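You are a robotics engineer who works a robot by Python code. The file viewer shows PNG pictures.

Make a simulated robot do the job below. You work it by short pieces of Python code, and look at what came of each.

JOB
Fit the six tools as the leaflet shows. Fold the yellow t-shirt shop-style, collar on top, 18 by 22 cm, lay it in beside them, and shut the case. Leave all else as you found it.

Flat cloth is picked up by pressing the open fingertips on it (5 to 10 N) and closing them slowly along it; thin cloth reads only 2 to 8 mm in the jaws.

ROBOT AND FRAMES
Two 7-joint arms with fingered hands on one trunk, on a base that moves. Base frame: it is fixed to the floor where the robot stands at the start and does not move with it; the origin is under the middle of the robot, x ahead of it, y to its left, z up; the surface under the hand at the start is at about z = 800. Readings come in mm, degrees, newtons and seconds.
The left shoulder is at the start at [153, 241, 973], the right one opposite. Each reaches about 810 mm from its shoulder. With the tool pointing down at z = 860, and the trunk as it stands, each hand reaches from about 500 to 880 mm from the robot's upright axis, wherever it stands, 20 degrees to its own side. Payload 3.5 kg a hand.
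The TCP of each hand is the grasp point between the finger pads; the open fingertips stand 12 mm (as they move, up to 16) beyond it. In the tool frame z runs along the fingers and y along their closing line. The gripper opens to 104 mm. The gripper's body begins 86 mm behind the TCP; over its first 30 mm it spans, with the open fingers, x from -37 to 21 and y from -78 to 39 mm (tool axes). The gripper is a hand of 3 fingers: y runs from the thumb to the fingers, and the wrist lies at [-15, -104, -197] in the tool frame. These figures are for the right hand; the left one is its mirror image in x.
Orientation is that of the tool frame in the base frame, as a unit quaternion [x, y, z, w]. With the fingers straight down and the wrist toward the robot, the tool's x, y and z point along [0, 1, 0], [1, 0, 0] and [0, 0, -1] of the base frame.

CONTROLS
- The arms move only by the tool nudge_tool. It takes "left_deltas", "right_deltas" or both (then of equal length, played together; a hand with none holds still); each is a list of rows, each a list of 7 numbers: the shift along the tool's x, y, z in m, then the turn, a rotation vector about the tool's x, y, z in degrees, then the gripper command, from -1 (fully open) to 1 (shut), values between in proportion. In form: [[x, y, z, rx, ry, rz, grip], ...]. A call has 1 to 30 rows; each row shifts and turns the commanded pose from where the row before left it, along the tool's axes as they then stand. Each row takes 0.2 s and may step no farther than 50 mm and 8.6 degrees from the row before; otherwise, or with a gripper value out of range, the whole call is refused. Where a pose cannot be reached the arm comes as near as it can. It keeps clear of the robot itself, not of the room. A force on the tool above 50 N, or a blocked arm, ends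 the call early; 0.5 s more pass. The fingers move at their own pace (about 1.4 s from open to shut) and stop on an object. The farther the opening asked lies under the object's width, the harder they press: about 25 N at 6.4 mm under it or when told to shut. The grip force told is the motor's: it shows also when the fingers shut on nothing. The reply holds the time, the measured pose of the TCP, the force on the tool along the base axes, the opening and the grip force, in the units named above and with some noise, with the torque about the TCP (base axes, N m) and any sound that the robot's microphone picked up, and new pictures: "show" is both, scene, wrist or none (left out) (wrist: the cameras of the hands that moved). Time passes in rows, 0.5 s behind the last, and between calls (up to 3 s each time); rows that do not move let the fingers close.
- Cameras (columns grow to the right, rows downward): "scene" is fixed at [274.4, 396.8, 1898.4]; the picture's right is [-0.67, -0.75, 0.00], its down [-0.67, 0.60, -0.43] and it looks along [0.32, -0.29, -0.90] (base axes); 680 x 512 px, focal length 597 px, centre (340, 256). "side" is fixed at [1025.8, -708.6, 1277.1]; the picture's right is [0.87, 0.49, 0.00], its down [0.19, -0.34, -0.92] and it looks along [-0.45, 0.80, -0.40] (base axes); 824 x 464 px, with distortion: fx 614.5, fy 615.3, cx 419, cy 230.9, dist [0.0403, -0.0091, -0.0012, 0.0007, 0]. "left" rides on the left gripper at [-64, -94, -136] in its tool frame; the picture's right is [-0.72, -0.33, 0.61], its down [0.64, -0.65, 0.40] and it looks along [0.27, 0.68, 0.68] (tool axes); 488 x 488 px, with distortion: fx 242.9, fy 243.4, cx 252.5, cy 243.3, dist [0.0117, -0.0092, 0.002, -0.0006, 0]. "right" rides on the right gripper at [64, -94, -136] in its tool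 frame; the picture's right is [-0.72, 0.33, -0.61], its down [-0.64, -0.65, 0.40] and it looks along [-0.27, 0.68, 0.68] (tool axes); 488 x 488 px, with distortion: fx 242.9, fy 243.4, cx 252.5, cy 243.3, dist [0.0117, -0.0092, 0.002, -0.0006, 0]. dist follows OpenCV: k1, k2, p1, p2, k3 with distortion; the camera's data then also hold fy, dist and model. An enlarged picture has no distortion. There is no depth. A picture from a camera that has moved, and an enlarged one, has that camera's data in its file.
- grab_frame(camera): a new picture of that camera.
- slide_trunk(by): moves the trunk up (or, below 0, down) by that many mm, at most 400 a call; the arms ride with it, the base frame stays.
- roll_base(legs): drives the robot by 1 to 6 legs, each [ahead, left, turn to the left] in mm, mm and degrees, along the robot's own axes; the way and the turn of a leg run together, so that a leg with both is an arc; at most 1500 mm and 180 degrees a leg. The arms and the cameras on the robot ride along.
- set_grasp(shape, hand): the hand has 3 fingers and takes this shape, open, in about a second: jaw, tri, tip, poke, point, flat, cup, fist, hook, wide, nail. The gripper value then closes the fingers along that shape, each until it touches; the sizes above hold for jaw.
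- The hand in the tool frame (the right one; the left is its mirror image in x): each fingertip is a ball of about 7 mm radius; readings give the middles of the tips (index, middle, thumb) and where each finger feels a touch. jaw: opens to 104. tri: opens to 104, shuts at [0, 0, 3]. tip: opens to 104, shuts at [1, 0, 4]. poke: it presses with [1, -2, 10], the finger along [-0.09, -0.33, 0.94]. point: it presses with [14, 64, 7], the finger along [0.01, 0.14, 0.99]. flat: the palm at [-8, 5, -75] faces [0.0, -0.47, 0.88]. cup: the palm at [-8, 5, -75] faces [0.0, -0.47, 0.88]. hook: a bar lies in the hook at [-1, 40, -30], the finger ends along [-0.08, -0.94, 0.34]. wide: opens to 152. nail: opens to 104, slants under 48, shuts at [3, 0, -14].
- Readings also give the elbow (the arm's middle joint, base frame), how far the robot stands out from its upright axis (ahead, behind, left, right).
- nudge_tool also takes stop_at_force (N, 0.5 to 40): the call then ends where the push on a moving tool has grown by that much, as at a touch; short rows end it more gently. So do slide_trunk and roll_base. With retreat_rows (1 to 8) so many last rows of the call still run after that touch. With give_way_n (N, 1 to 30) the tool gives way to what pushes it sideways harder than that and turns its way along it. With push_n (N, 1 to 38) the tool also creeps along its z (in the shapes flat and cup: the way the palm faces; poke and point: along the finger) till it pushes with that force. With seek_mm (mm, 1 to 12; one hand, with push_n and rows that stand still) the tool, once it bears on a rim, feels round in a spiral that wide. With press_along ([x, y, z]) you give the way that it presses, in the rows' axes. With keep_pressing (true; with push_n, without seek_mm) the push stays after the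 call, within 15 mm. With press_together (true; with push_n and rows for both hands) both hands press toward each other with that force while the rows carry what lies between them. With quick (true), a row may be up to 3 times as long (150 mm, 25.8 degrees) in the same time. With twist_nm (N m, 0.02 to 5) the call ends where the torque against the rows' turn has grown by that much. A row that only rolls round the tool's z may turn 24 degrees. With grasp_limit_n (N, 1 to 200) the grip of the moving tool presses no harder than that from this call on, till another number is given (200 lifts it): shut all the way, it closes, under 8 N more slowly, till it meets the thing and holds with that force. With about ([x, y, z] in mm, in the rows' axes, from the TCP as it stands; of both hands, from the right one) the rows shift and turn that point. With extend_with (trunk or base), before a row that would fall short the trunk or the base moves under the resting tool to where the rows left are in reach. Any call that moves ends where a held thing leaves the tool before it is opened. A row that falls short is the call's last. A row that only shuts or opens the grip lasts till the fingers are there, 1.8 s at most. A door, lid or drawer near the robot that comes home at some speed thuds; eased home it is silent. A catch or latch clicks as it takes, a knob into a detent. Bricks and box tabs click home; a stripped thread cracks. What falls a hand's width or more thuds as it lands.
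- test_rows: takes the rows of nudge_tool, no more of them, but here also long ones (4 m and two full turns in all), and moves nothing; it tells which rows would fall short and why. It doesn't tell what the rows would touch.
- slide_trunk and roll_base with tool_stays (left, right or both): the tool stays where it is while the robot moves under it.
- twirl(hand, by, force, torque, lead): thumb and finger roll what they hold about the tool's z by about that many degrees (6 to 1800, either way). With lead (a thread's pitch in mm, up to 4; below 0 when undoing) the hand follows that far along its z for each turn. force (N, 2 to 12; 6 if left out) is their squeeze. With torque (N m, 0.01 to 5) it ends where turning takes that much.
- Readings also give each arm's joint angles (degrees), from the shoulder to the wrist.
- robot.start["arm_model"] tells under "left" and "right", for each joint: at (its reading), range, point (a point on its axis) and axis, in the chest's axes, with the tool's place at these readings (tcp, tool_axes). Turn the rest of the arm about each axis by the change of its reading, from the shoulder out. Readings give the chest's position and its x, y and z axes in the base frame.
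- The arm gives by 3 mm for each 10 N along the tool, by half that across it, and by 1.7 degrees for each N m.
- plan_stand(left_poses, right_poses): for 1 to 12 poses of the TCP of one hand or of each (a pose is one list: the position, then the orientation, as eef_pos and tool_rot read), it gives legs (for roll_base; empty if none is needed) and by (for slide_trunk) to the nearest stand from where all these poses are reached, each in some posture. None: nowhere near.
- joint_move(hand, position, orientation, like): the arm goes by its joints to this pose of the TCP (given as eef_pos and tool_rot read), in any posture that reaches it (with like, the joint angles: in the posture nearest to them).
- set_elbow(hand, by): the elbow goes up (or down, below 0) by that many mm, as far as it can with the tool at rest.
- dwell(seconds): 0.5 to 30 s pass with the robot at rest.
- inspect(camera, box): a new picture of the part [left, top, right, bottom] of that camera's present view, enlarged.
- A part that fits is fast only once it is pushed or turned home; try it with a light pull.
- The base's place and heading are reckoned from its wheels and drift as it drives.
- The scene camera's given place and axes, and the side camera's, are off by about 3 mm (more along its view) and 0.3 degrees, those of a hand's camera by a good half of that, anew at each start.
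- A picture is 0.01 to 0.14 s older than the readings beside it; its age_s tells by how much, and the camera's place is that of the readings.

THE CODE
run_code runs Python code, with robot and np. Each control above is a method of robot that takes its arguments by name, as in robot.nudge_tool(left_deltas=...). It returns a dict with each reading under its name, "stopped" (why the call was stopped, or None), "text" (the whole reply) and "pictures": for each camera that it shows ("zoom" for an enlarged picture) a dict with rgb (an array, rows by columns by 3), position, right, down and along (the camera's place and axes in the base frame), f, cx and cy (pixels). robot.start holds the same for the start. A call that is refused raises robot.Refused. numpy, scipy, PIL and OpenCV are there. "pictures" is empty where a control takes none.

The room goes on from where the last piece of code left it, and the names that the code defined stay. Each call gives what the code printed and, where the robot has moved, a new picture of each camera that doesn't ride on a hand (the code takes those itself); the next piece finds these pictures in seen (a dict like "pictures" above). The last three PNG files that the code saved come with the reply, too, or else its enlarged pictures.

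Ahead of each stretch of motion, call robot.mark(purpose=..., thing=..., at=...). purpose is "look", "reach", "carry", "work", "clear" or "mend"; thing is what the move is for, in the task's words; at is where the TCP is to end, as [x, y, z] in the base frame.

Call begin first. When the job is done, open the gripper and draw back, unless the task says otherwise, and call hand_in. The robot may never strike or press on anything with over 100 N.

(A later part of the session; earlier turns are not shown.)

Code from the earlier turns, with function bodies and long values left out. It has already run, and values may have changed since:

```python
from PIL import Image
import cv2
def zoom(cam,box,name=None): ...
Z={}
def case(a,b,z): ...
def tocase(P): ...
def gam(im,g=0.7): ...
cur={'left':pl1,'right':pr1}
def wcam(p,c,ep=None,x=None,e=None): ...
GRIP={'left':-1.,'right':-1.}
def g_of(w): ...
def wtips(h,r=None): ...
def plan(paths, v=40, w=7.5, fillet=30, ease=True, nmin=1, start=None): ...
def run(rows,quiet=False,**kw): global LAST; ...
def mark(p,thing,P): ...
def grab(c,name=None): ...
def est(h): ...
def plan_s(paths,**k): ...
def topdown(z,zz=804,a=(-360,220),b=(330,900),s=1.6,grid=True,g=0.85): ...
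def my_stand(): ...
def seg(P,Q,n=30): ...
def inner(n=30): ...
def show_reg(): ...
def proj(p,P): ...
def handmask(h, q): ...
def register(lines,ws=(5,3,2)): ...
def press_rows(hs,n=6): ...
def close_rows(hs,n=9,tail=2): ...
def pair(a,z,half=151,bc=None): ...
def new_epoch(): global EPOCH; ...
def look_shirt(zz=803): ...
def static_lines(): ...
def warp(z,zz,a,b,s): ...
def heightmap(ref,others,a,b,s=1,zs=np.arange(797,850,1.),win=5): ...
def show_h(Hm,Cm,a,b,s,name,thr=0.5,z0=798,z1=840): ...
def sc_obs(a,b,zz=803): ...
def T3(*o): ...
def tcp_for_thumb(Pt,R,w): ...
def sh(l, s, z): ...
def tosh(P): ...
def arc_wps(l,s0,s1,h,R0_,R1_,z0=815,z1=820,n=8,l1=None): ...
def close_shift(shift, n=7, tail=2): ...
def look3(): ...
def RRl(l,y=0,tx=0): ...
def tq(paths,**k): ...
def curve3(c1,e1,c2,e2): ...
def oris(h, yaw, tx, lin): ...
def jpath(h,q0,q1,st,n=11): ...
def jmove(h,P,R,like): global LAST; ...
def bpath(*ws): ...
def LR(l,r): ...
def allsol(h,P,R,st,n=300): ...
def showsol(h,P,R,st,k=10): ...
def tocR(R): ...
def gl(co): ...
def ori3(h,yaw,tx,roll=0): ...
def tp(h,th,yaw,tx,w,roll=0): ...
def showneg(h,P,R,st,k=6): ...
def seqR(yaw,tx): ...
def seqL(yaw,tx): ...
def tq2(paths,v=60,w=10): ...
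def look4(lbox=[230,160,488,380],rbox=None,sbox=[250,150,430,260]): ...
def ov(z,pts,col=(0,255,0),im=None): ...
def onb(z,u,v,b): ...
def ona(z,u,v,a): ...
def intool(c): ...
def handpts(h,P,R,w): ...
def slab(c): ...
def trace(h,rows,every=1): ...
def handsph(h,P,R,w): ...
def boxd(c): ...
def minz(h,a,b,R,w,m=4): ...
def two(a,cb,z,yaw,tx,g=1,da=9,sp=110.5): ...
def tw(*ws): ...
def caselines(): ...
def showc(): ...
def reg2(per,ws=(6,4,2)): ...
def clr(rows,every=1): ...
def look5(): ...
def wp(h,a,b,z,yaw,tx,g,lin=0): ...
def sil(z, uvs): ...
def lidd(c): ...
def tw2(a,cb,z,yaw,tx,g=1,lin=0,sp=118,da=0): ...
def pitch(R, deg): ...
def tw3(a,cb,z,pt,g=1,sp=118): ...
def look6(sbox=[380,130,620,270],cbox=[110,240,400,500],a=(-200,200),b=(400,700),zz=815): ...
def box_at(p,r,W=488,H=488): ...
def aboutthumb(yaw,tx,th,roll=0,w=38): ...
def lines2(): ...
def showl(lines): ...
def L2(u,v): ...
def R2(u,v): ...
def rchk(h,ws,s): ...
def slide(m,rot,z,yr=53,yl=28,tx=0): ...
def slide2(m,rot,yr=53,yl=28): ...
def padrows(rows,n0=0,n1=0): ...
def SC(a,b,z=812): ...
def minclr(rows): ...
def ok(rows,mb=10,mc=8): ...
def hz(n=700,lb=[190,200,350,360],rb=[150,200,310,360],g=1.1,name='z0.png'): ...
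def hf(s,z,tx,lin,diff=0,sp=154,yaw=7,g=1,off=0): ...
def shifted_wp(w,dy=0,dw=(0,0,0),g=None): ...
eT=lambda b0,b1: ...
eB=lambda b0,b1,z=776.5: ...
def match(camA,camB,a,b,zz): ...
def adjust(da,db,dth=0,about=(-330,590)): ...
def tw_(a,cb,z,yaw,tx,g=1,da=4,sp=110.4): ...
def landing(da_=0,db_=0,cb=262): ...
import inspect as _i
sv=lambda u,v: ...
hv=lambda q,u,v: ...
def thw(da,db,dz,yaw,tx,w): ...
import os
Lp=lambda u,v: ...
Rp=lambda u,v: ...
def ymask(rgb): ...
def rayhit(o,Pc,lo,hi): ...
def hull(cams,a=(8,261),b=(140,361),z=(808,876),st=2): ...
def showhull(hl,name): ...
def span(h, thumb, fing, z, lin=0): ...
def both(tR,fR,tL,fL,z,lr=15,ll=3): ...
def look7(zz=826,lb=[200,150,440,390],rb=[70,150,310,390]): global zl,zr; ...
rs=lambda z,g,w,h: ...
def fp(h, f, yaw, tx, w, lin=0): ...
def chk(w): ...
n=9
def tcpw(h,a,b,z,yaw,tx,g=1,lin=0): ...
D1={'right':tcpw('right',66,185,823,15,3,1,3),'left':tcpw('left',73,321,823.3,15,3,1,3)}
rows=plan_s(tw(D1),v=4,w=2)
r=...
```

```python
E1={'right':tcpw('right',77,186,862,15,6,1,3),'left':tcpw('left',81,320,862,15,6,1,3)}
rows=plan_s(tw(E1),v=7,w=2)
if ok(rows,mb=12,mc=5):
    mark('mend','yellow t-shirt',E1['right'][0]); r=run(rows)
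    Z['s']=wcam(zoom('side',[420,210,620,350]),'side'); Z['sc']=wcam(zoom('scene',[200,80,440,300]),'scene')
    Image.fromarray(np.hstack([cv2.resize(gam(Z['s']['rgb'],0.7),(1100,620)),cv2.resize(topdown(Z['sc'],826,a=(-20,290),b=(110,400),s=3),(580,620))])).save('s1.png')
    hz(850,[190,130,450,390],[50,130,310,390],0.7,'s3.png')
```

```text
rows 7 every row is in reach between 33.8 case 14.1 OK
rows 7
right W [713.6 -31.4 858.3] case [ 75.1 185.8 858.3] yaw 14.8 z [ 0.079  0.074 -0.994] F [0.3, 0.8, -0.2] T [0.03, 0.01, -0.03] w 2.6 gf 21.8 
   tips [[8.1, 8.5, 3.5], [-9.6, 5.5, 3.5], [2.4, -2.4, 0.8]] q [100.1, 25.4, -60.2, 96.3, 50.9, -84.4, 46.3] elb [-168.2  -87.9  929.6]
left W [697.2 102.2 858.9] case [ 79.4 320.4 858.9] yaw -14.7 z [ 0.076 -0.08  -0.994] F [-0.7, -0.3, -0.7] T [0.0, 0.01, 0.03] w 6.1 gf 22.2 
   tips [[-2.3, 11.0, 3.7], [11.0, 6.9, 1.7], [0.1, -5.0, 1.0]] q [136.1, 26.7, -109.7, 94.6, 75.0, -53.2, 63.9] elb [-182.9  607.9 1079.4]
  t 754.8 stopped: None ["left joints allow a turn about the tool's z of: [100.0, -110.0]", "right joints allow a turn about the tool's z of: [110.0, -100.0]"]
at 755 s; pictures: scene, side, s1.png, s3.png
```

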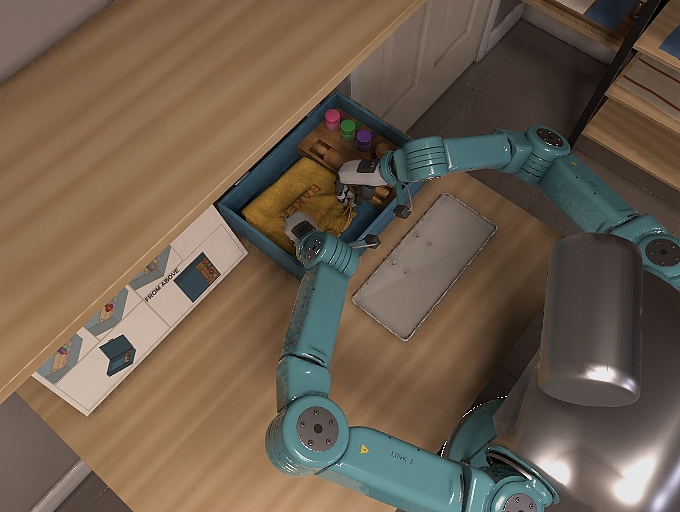

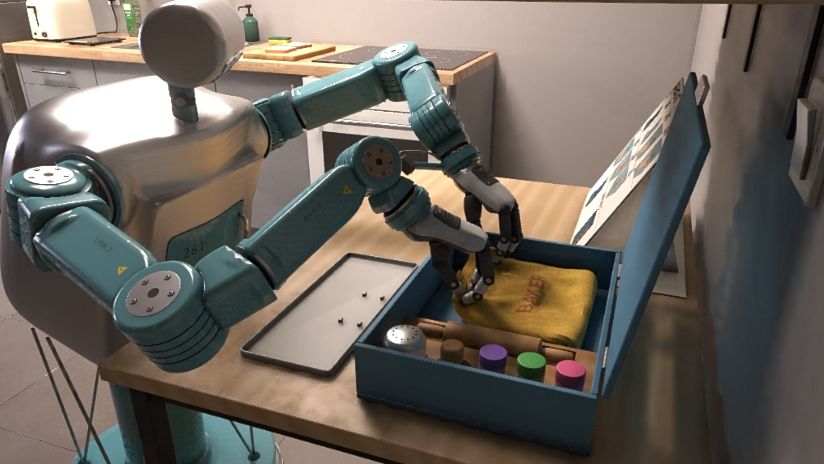

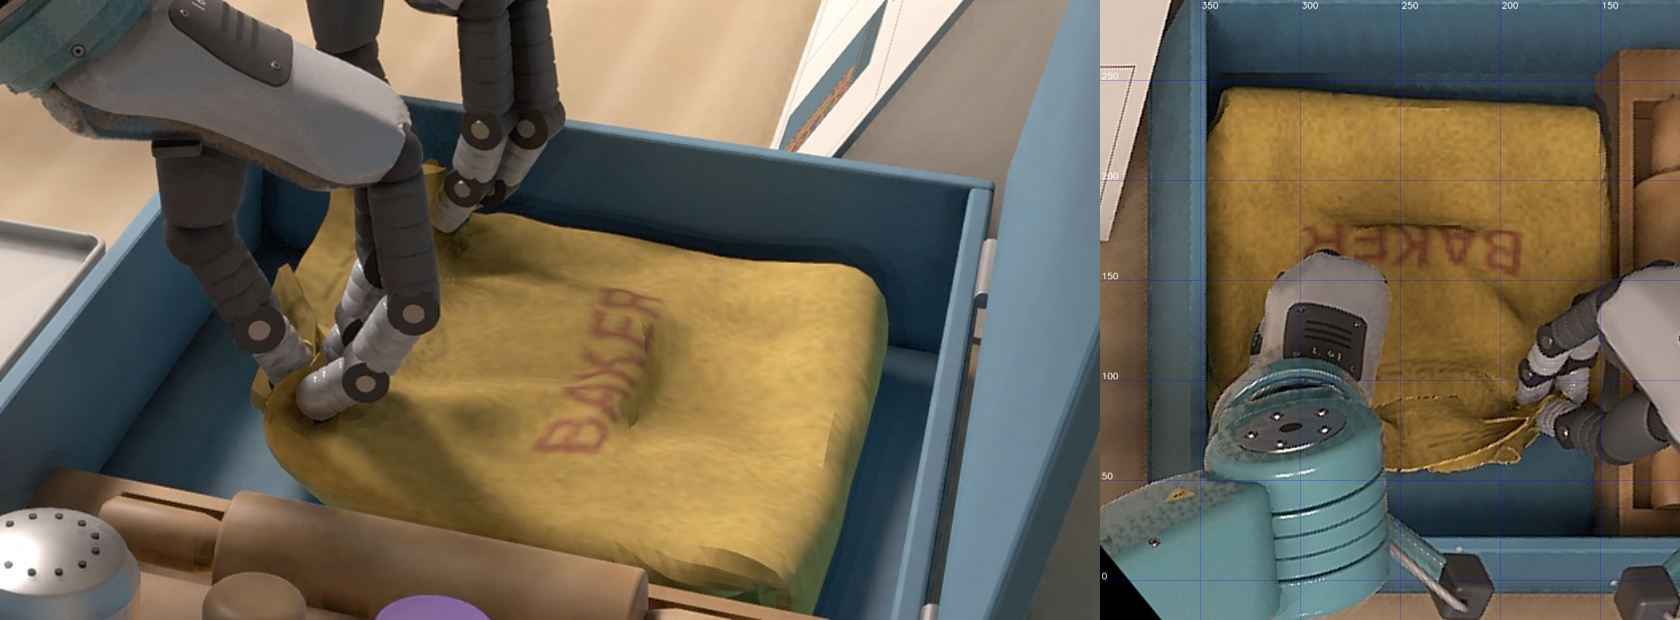

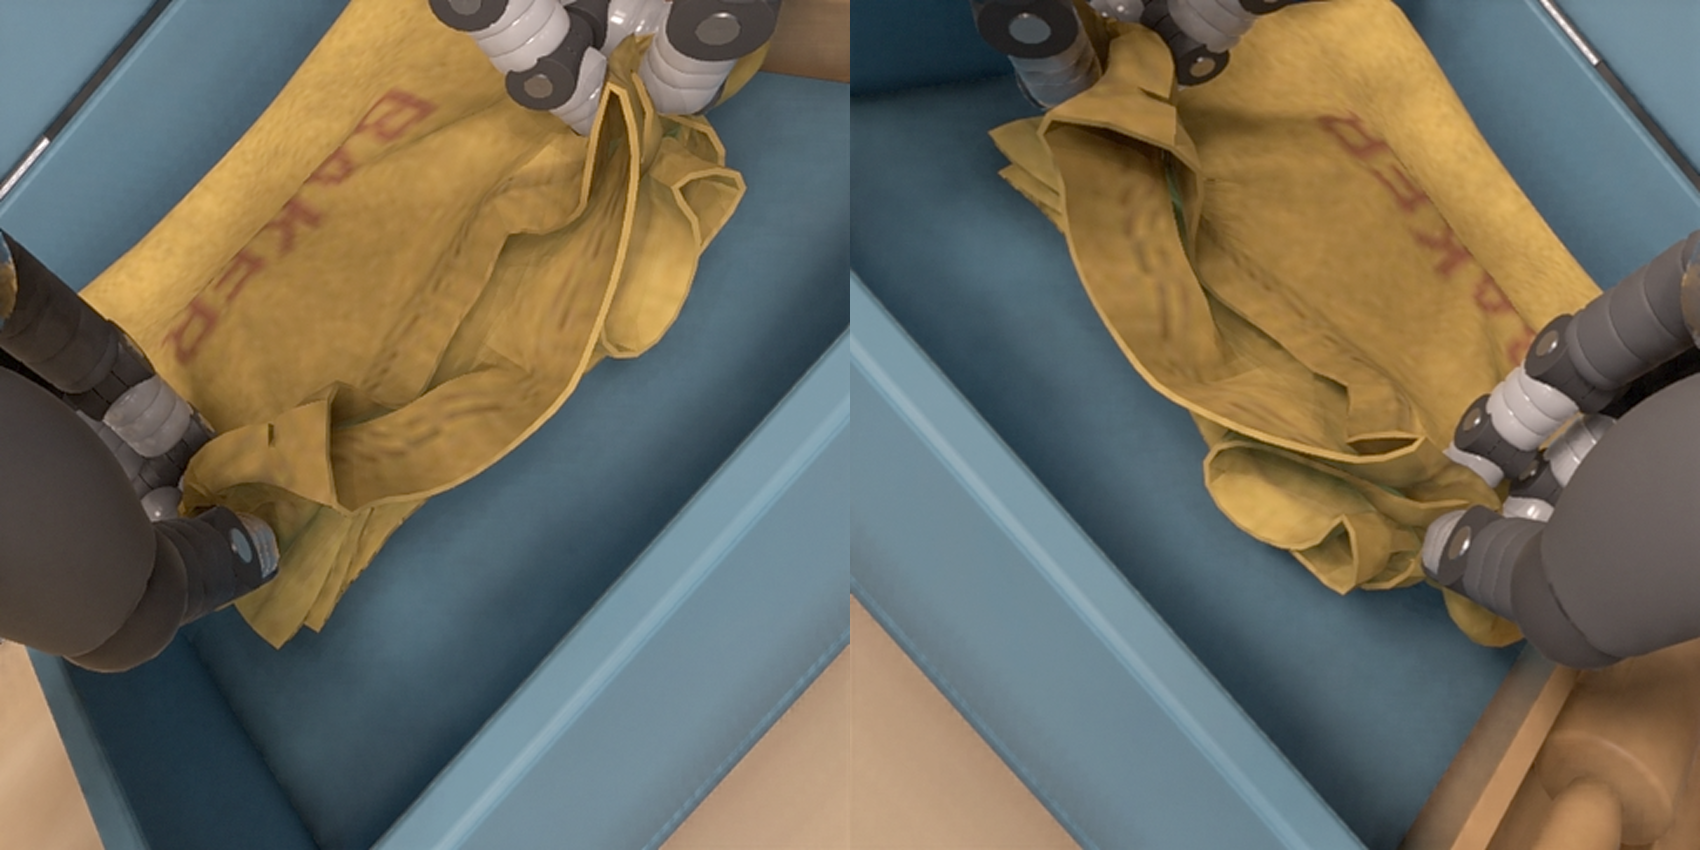

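```python
pts={'L hem1':((277,648),(989,132)),'L hem2':((318,630),(999,175)),'R hem':((745,187),(1345,593)),'R hem b':((677,187),(1343,518)),'R hem c':((715,125),(1420,580)),'hem bulge':((628,355),(1207,465)),'R collar tip':((613,90),(1425,440)),'L collar tip':((340,508),(1042,122)),'B':((398,112),(1535,345)),'R':((190,335),(1340,132))}
for n_,(p,q) in pts.items(): print(n_,*T3(Lp(*p),Rp(*q)))
for h in('right','left'): print(h,[tocase(p).round(1).tolist() for p in wtips(h)])
zs3=wcam(zoom('side',[440,270,520,330]),'side'); Image.fromarray(rs(zs3,0.6,1400,784)).save('s2.png')
grab('left'); grab('right'); Z['l']=wcam(cur['left'],'left'); Z['r']=wcam(cur['right'],'right')
Image.fromarray(np.hstack([cv2.resize(gam(cur[h]['rgb'],0.7),(850,850),interpolation=cv2.INTER_CUBIC) for h in('left','right')])).save('s3.png')
```

```text
L hem1 [ 80.  338.2 815.5] [0.5, 0.5]
L hem2 [ 75.9 327.6 812.9] [0.8, 0.8]
R hem [ 54.4 195.  837.5] [0.3, 0.3]
R hem b [ 56.7 207.7 851.6] [0.4, 0.4]
R hem c [ 67.  185.4 842.4] [0.2, 0.2]
hem bulge [ 53.1 235.4 831.6] [0.2, 0.2]
R collar tip [ 61.8 209.1 878.9] [0.0, 0.0]
L collar tip [ 50.8 298.2 871.1] [0.8, 0.8]
B [144. 207. 852.] [1.3, 1.3]
R [151.1 293.  847.1] [1.4, 1.4]
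right [[81.5, 196.0, 856.0], [83.2, 178.2, 854.8], [72.2, 187.6, 857.4]]
left [[89.7, 315.1, 856.3], [89.0, 329.1, 857.2], [74.7, 321.6, 857.4]]
at 755 s; pictures: s2.png, s3.png
```

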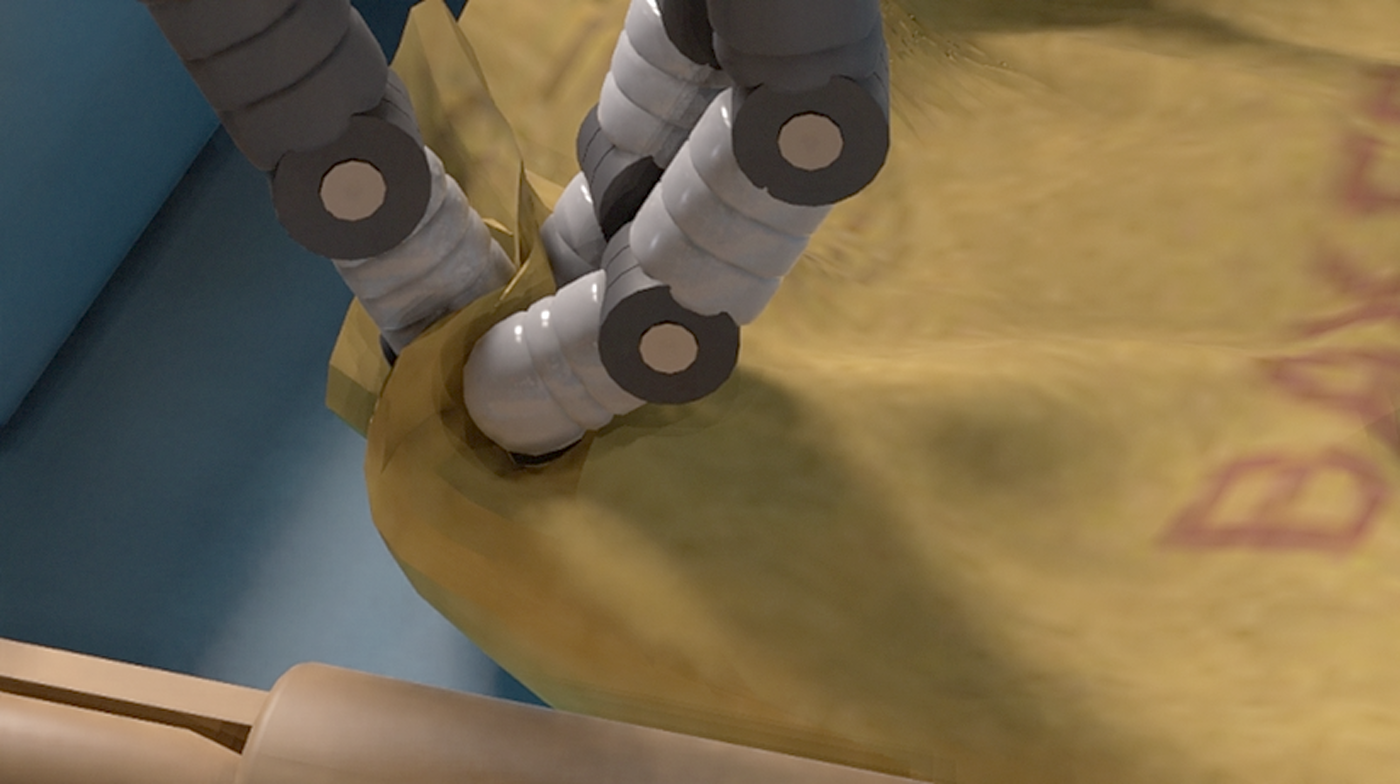

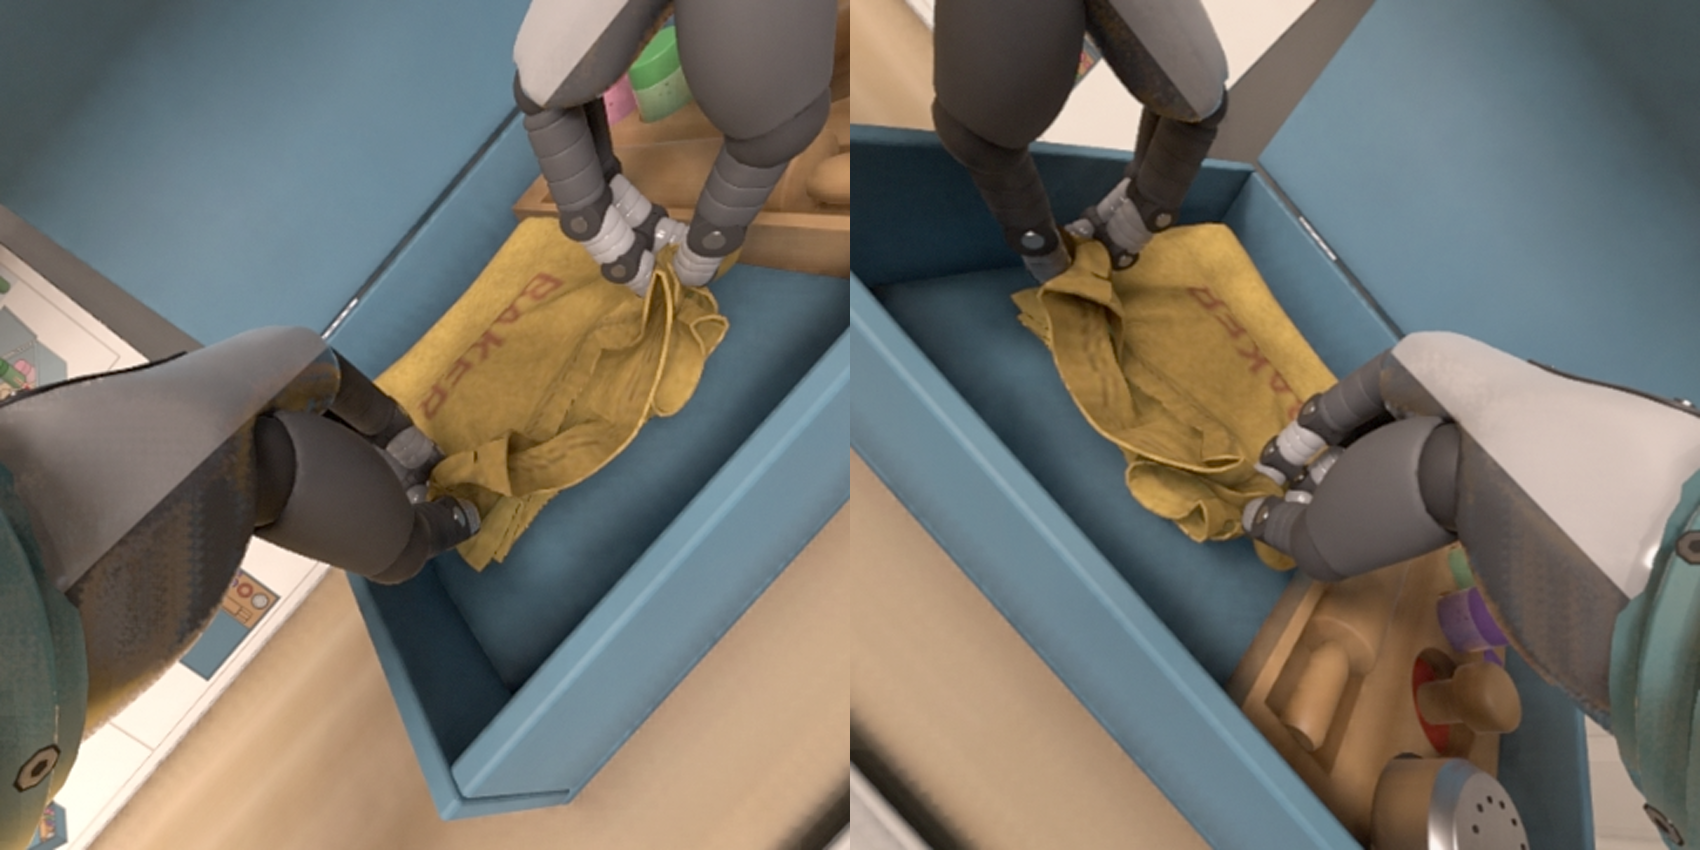

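```python
E2={'right':tcpw('right',69,186,848,15,3,1,3),'left':tcpw('left',69,321,850,15,3,1,3)}
E3={'right':tcpw('right',65,186,827,15,1,1,3),'left':tcpw('left',64,322,826,15,1,1,3)}
chk(E3)
rows=plan_s(tw(E2,E3),v=6,w=2,fillet=10)
if ok(rows,mb=12,mc=6):
    mark('work','yellow t-shirt',E3['right'][0]); r=run(rows)
    Z['s']=wcam(zoom('side',[420,210,620,350]),'side'); Z['sc']=wcam(zoom('scene',[200,80,440,300]),'scene')
    Image.fromarray(np.hstack([cv2.resize(gam(Z['s']['rgb'],0.7),(1100,620)),cv2.resize(topdown(Z['sc'],830,a=(-20,290),b=(110,400),s=3),(580,620))])).save('s1.png')
    hz(850,[190,110,450,370],[50,110,310,370],0.7,'s3.png')
```

```text
{'right': ([65.0, 186.0, 827.0], 'thumb', [57.0, 184.0, 824.0], 12.0, 3), 'left': ([64.0, 322.0, 826.0], 'thumb', [56.0, 324.0, 823.0], 11.0, 3)} between 32
rows 8 every row is in reach between 32.0 case 11.0 OK
rows 8
right W [704.3 -32.6 829.4] case [ 65.8 186.1 829.4] yaw 14.9 z [ 0.005  0.058 -0.998] F [-0.3, -0.2, 3.1] T [0.0, -0.03, 0.0] w 2.6 gf 22.1 
   tips [[8.1, 8.5, 3.5], [-9.6, 5.5, 3.5], [2.4, -2.4, 0.8]] q [98.0, 25.2, -61.7, 95.4, 52.4, -84.7, 46.3] elb [-168.7  -92.   923.1]
left W [681.9 101.5 827.8] case [ 64.2 322.  827.8] yaw -14.7 z [ 0.008 -0.05  -0.999] F [1.0, -0.8, 3.9] T [0.05, -0.05, -0.02] w 5.6 gf 21.9 
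   tips [[-2.4, 9.4, 3.6], [11.0, 6.9, 1.7], [0.1, -5.0, 1.0]] q [134.6, 26.1, -112.1, 95.7, 76.3, -53.3, 64.4] elb [-177.2  606.8 1073.6]
  t 756.8 stopped: None ["left joints allow a turn about the tool's z of: [100.0, -110.0]", "right joints allow a turn about the tool's z of: [110.0, -100.0]"]
at 759 s; pictures: scene, side, s1.png, s3.png
```

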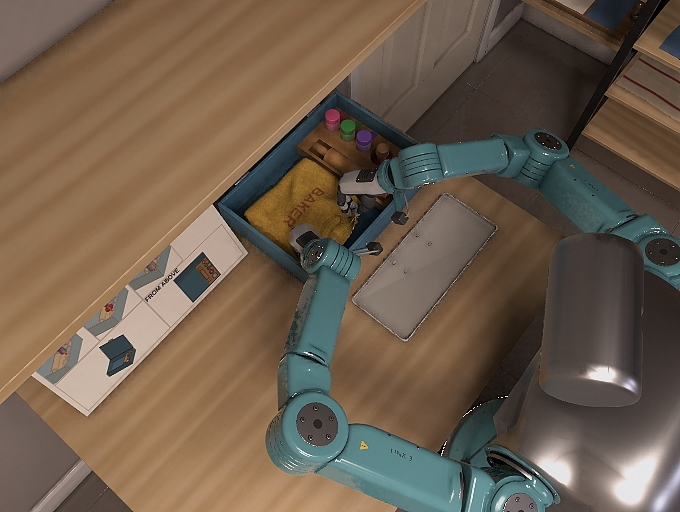

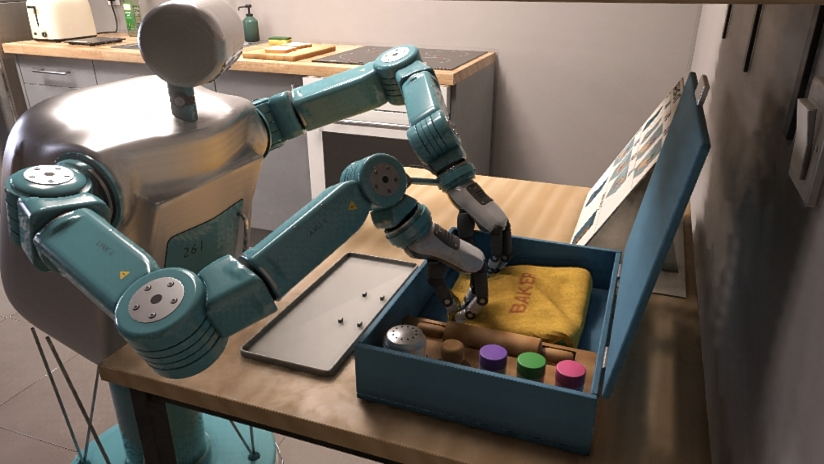

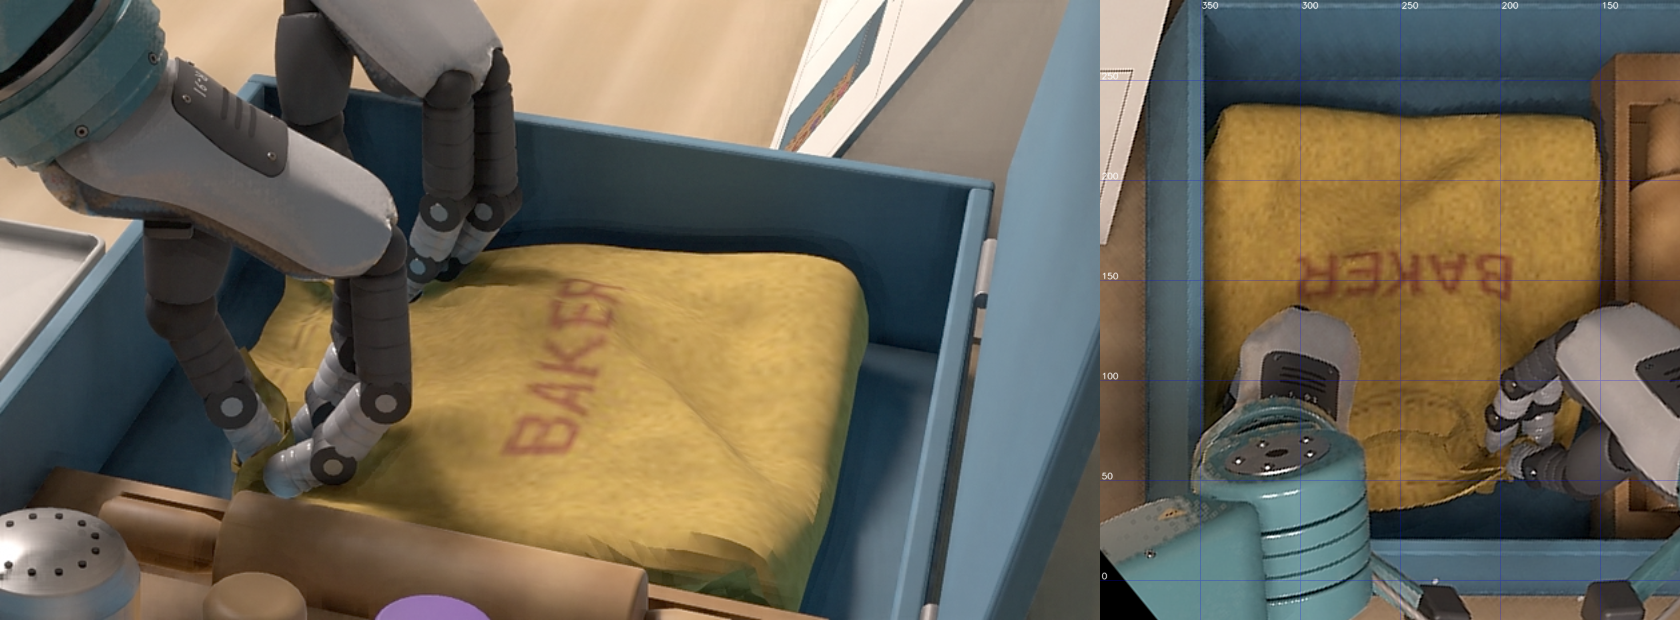

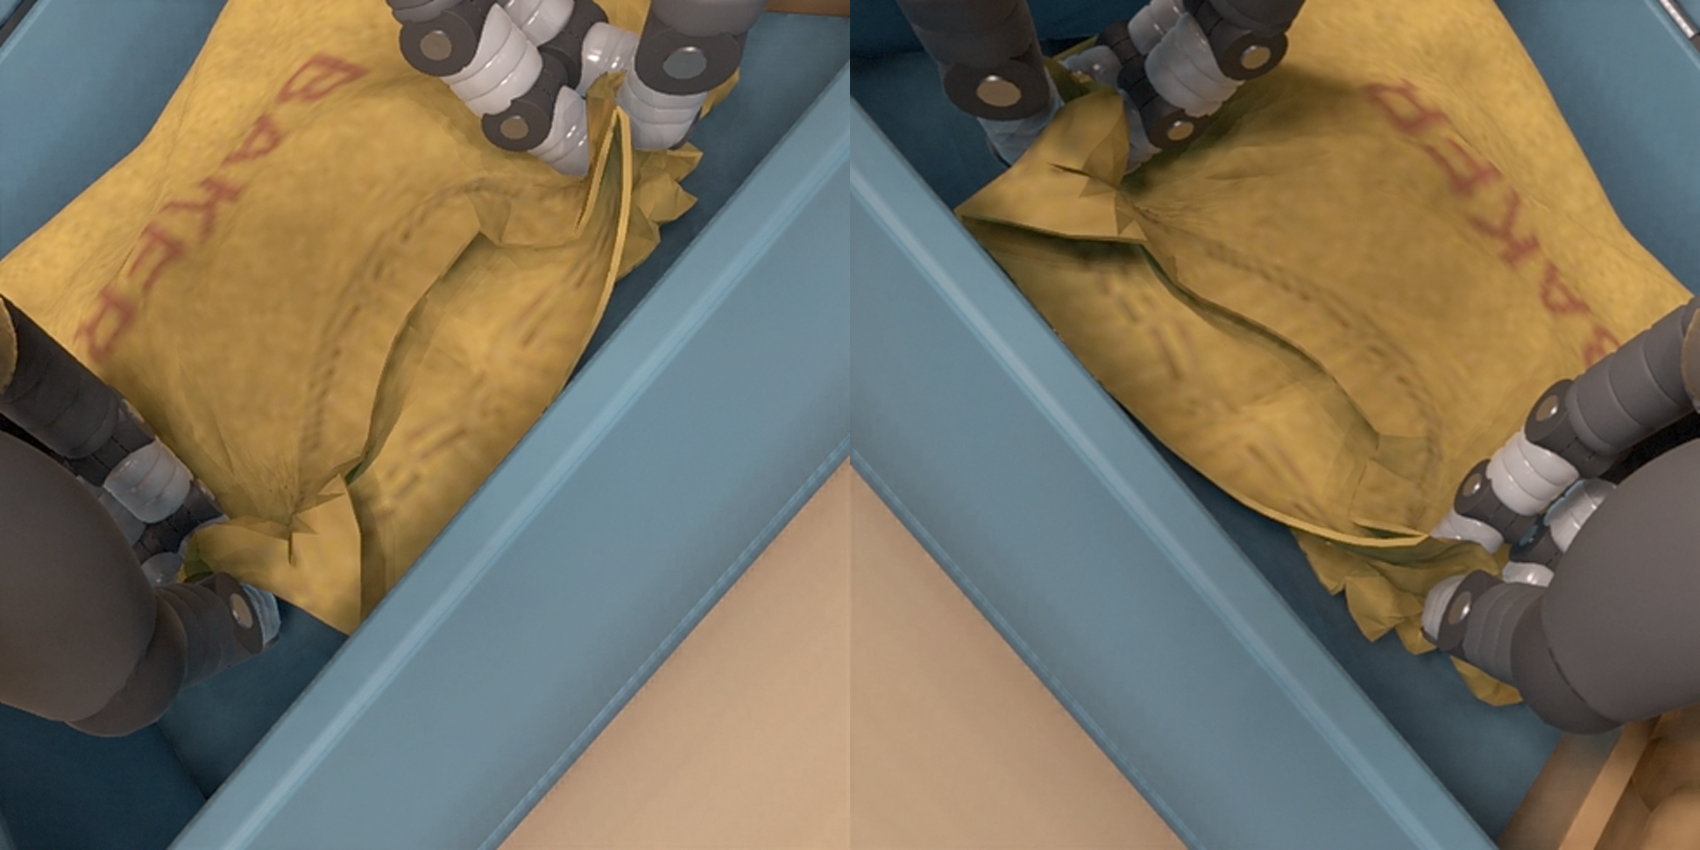

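```python
R1={'right':tcpw('right',68,186.5,833,15,1,g_of(17),3),'left':tcpw('left',66,321.5,832,15,1,g_of(18),3)}
R2={'right':tcpw('right',66,185,862,15,1,g_of(28),3),'left':tcpw('left',65,323,861,15,1,g_of(28),3)}
R3={'right':tcpw('right',62,183,888,15,1,g_of(28),3),'left':tcpw('left',61,325,887,15,1,g_of(28),3)}
chk(R1);chk(R2)
r1=plan_s(tw(R1),v=2,w=1,ease=False,nmin=3)
for k_ in r1:
    for row in r1[k_]: row[6]=g_of(18)
G_=dict(GRIP); GRIP.update({h:g_of(18) for h in R1}); r2=plan(tw(R2,R3),v=9,w=2,start={h:R1[h][:2] for h in R1}); GRIP.update(G_)
for k_ in r2:
    for i,row in enumerate(r2[k_]): row[6]=g_of(18 if i<2 else 28)
rows={k_:r1[k_]+r2[k_] for k_ in r1}
if ok(rows,mb=12,mc=5):
    mark('clear','yellow t-shirt',R3['right'][0]); r=run(rows); look7(830,lb=[170,110,470,410],rb=[40,110,340,410])
```

```text
{'right': ([68.0, 186.0, 833.0], 'thumb', [52.0, 182.0, 830.0], 12.7, 3), 'left': ([66.0, 322.0, 832.0], 'thumb', [50.0, 326.0, 829.0], 10.3, 3)} between 31
{'right': ([66.0, 185.0, 862.0], 'thumb', [45.0, 180.0, 859.0], 19.7, 1), 'left': ([65.0, 323.0, 861.0], 'thumb', [44.0, 328.0, 858.0], 18.6, 2)} between 34
rows 11 every row is in reach between 30.7 case 9.1 OK
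rows 11
right W [700.  -37.5 887.7] case [ 60.7 181.9 887.7] yaw 15.1 z [ 0.002  0.058 -0.998] F [0.5, -0.2, 0.2] T [-0.02, -0.01, -0.01] w 27.1 gf 0.1 
   tips [[5.6, 21.3, 3.8], [-10.9, 20.8, 4.8], [-0.4, -22.0, 2.9]] q [104.0, 23.9, -58.1, 94.0, 57.0, -90.7, 44.9] elb [-163.5  -85.2  948.8]
left W [679.7 105.4 885.2] case [ 62.6 326.2 885.2] yaw -14.8 z [ 0.001 -0.054 -0.999] F [0.3, 0.1, -0.2] T [0.01, -0.05, -0.05] w 25.2 gf 0.3 
   tips [[-5.1, 20.9, 3.6], [10.9, 21.2, 3.7], [-0.2, -22.3, 2.9]] q [138.9, 27.2, -107.3, 93.6, 84.2, -58.8, 57.8] elb [-188.5  612.3 1094.8]
  t 761.2 stopped: None ["left joints allow a turn about the tool's z of: [100.0, -110.0]", "right joints allow a turn about the tool's z of: [110.0, -100.0]"]
at 761 s; pictures: scene, side, s1.png, s3.png
```

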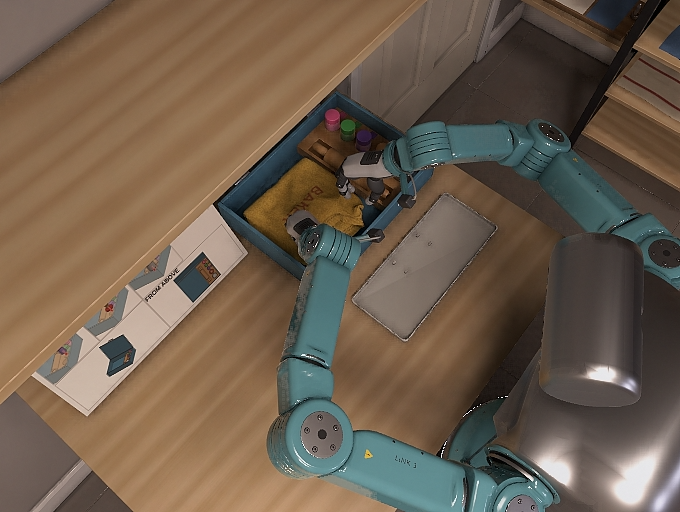

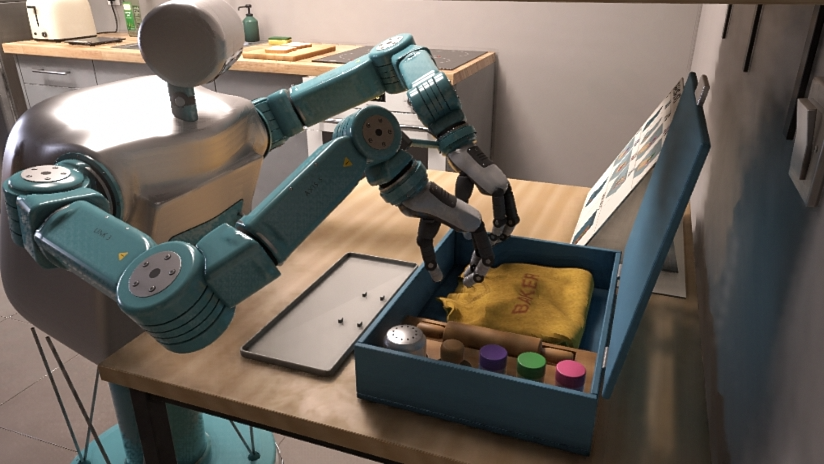

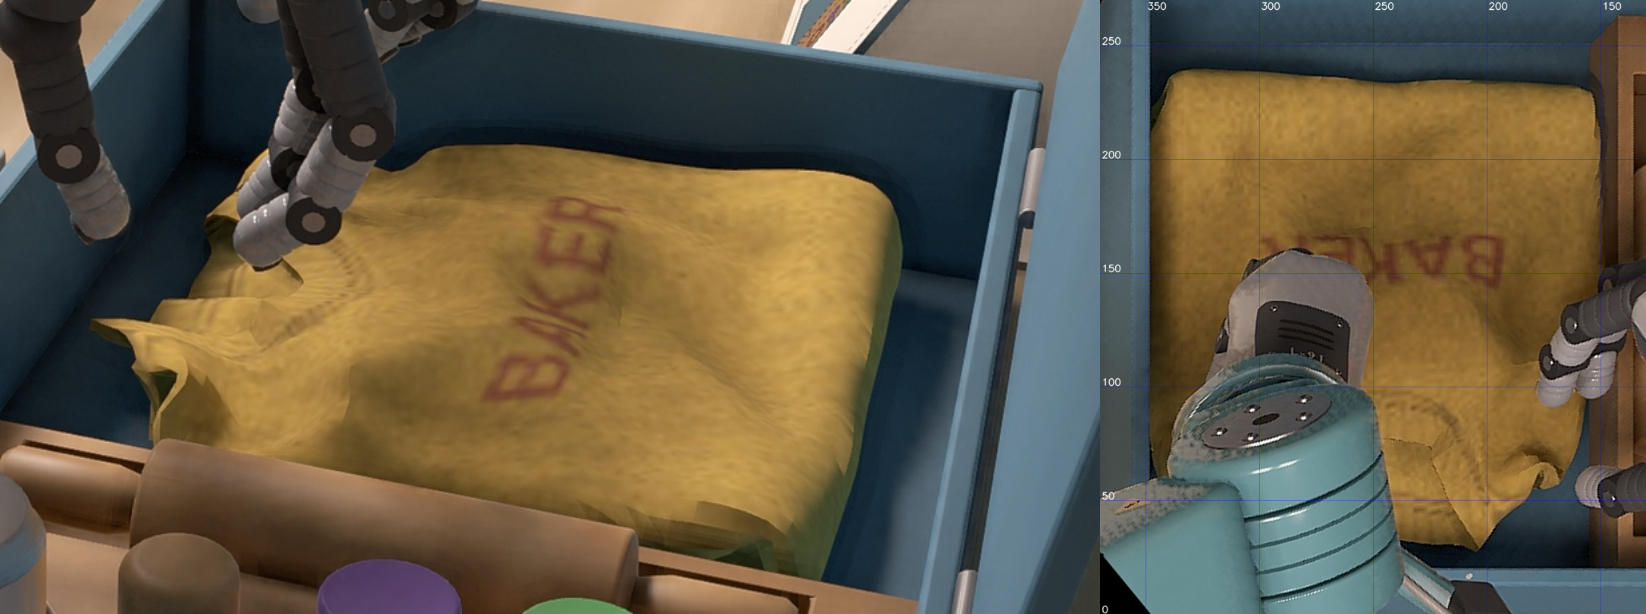

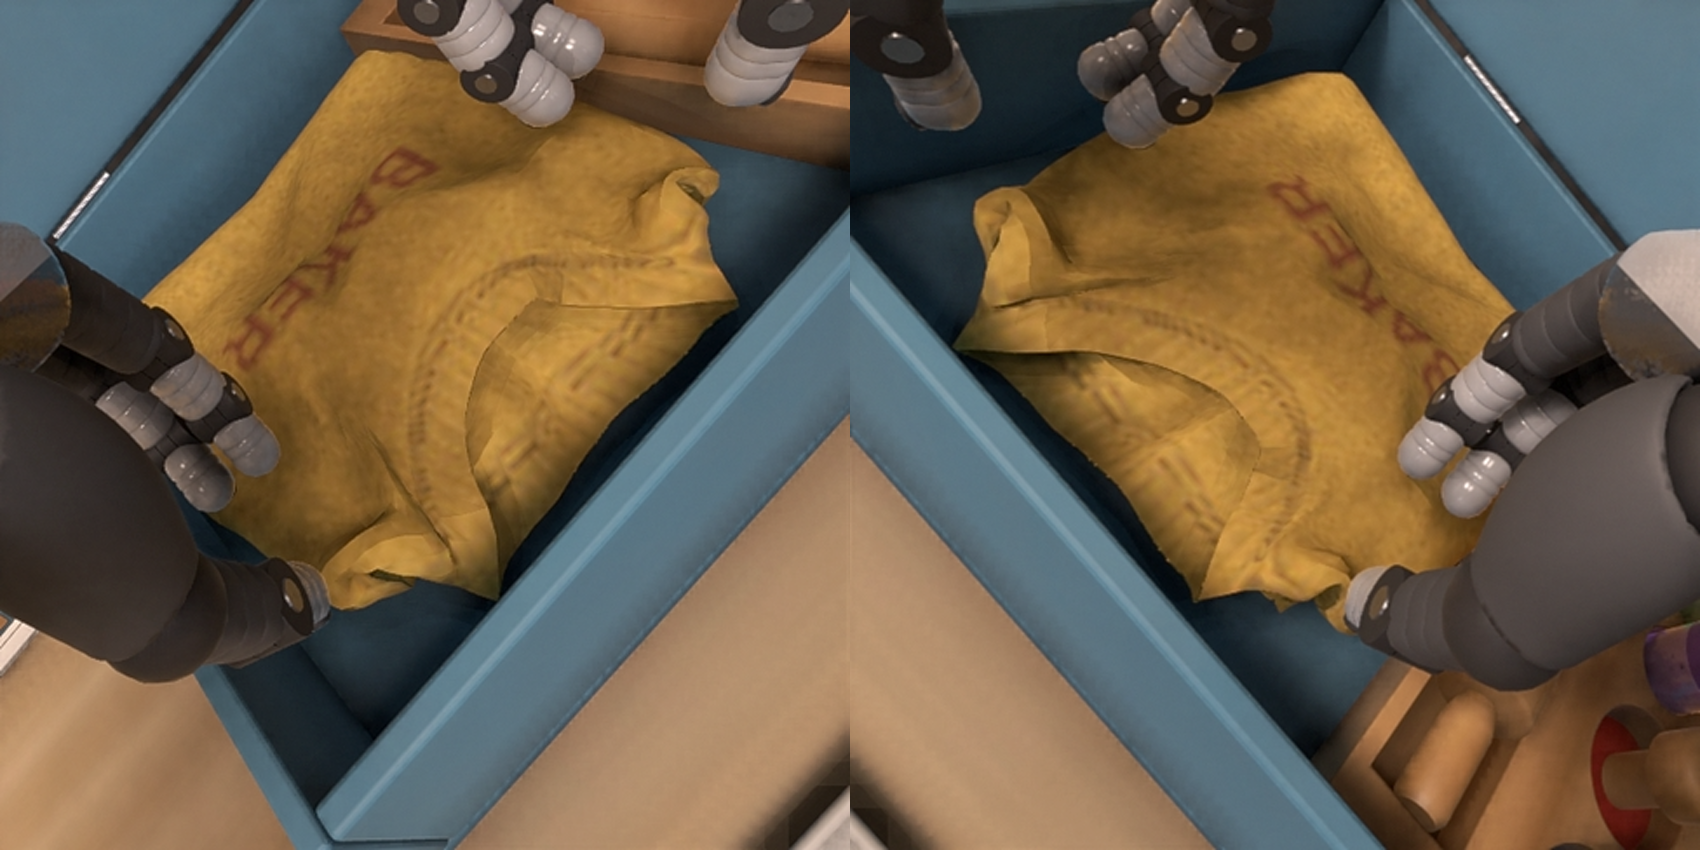

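```python
pts={'R collar tip':((738,304),(1199,602)),'L collar tip':((498,599),(954,347)),'R seam':((672,262),(1258,572)),'L seam':((455,562),(992,305)),'collar front':((533,298),(1260,447)),'R sh notch':((680,178),(1328,588)),'L sh notch':((372,573),(1003,210)),'L sh corner':((345,609),(977,200)),'B':((405,168),(1445,378)),'R':((248,345),(1293,200)),'K':((322,262),(1360,280)),'far L':((143,300),(1340,74))}
for n_,(p,q) in pts.items(): print(n_,*T3(Lp(*p),Rp(*q)))
a_=(10,262);b_=(135,365)
Hm,Cm=heightmap(Z['l2'],[Z['r2']],a_,b_,1,zs=np.arange(805,870,1.),win=4)
show_h(Hm,Cm,a_,b_,1,'h.png',0.4,805,865); hh=cv2.resize(np.array(Image.open('h.png')),(598,655)); os.remove('h.png')
Image.fromarray(np.hstack([hh]+[topdown(c,830,a=a_,b=b_,s=2.6)[:655,:598] for c in(Z['l2'],Z['r2'])])).save('s1.png')
for n_ in('l2','r2'): print(n_,tocase(Z[n_]['position']).round())
```

```text
R collar tip [ 27.3 203.  831.6] [1.1, 1.1]
L collar tip [ 29.4 303.3 815.6] [0.9, 0.9]
R seam [ 47.6 197.8 830.3] [0.4, 0.4]
L seam [ 38.1 302.9 832.9] [0.8, 0.8]
collar front [ 71.4 226.4 836.2] [0.1, 0.1]
R sh notch [ 53.7 181.6 845.2] [1.0, 1.0]
L sh notch [ 48.8 319.8 848. ] [2.7, 2.7]
L sh corner [ 55.5 335.7 830.8] [1.4, 1.4]
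B [147.5 203.7 843.3] [1.3, 1.3]
R [146.8 293.2 845.4] [0.2, 0.2]
K [140.5 252.4 850.2] [0.5, 0.5]
far L [147.5 304.4 896. ] [1.3, 1.3]
l2 [ -48.  295. 1022.]
r2 [ -48.  213. 1028.]
at 761 s; pictures: s1.png
```

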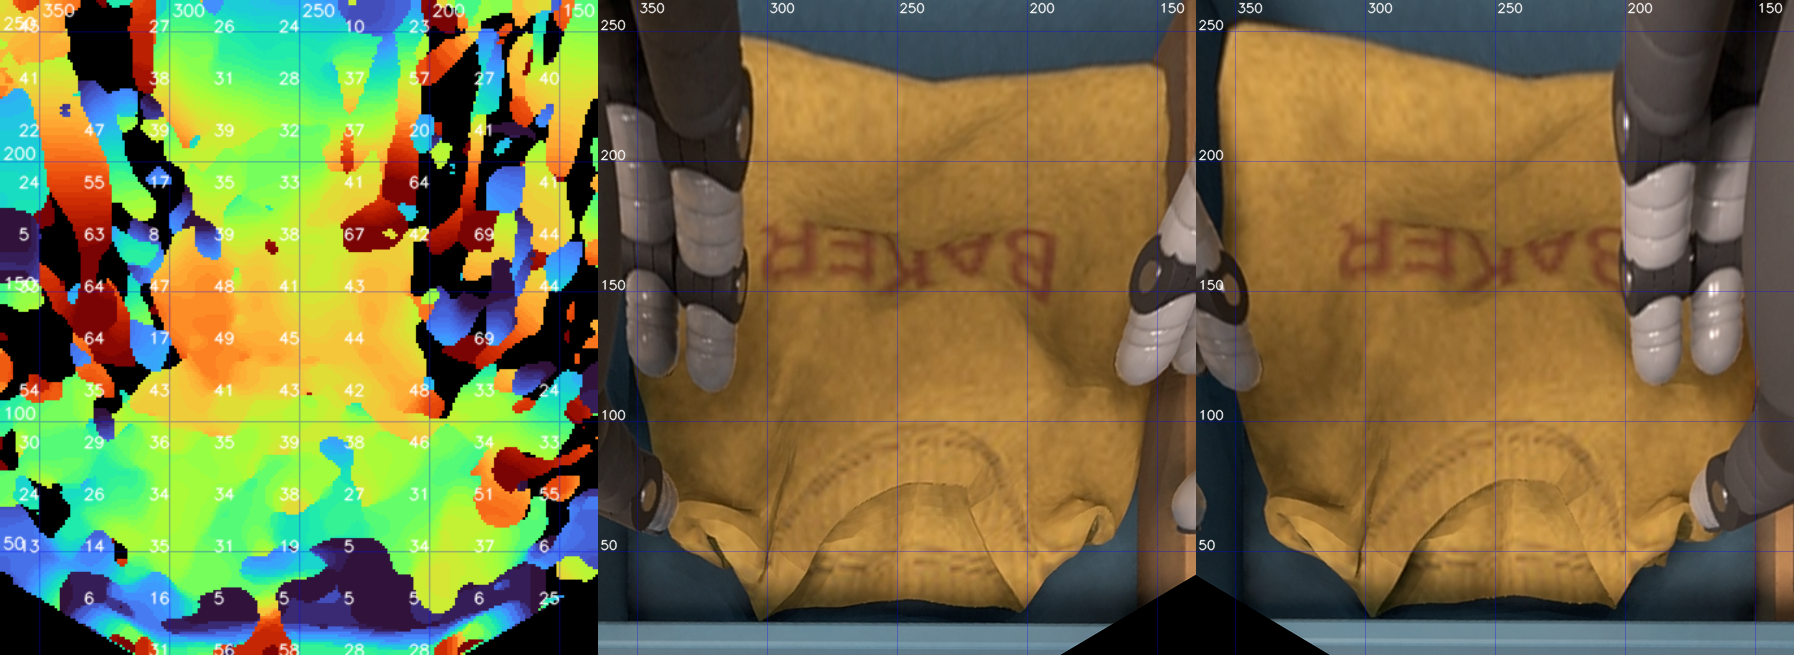

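```python
grab('left'); grab('right'); Z['l']=wcam(cur['left'],'left'); Z['r']=wcam(cur['right'],'right')
Image.fromarray(np.hstack([cv2.resize(gam(cur[h]['rgb'],0.7),(850,850),interpolation=cv2.INTER_CUBIC) for h in('left','right')])).save('s3.png')
Z['tab']=wcam(zoom('side',[630,55,770,160]),'side'); Image.fromarray(rs(Z['tab'],0.7,1648,920)).save('s1.png')
Z['hin']=wcam(zoom('side',[540,330,680,460]),'side'); Image.fromarray(rs(Z['hin'],0.7,1648,920)).save('s2.png'); print(Z['tab']['rgb'].shape,Z['hin']['rgb'].shape)
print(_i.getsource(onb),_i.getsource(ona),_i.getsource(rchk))
```

```text
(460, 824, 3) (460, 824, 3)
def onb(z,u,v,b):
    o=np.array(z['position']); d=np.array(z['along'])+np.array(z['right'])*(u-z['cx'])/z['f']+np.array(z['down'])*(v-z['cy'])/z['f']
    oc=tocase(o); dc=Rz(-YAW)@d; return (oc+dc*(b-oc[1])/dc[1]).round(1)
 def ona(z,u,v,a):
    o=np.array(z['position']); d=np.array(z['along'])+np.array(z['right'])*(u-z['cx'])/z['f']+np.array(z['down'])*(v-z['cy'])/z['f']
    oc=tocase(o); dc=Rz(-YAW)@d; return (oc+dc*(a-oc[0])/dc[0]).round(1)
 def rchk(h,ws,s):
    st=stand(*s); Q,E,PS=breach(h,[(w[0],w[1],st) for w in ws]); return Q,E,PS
at 761 s; pictures: s3.png, s1.png, s2.png
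```

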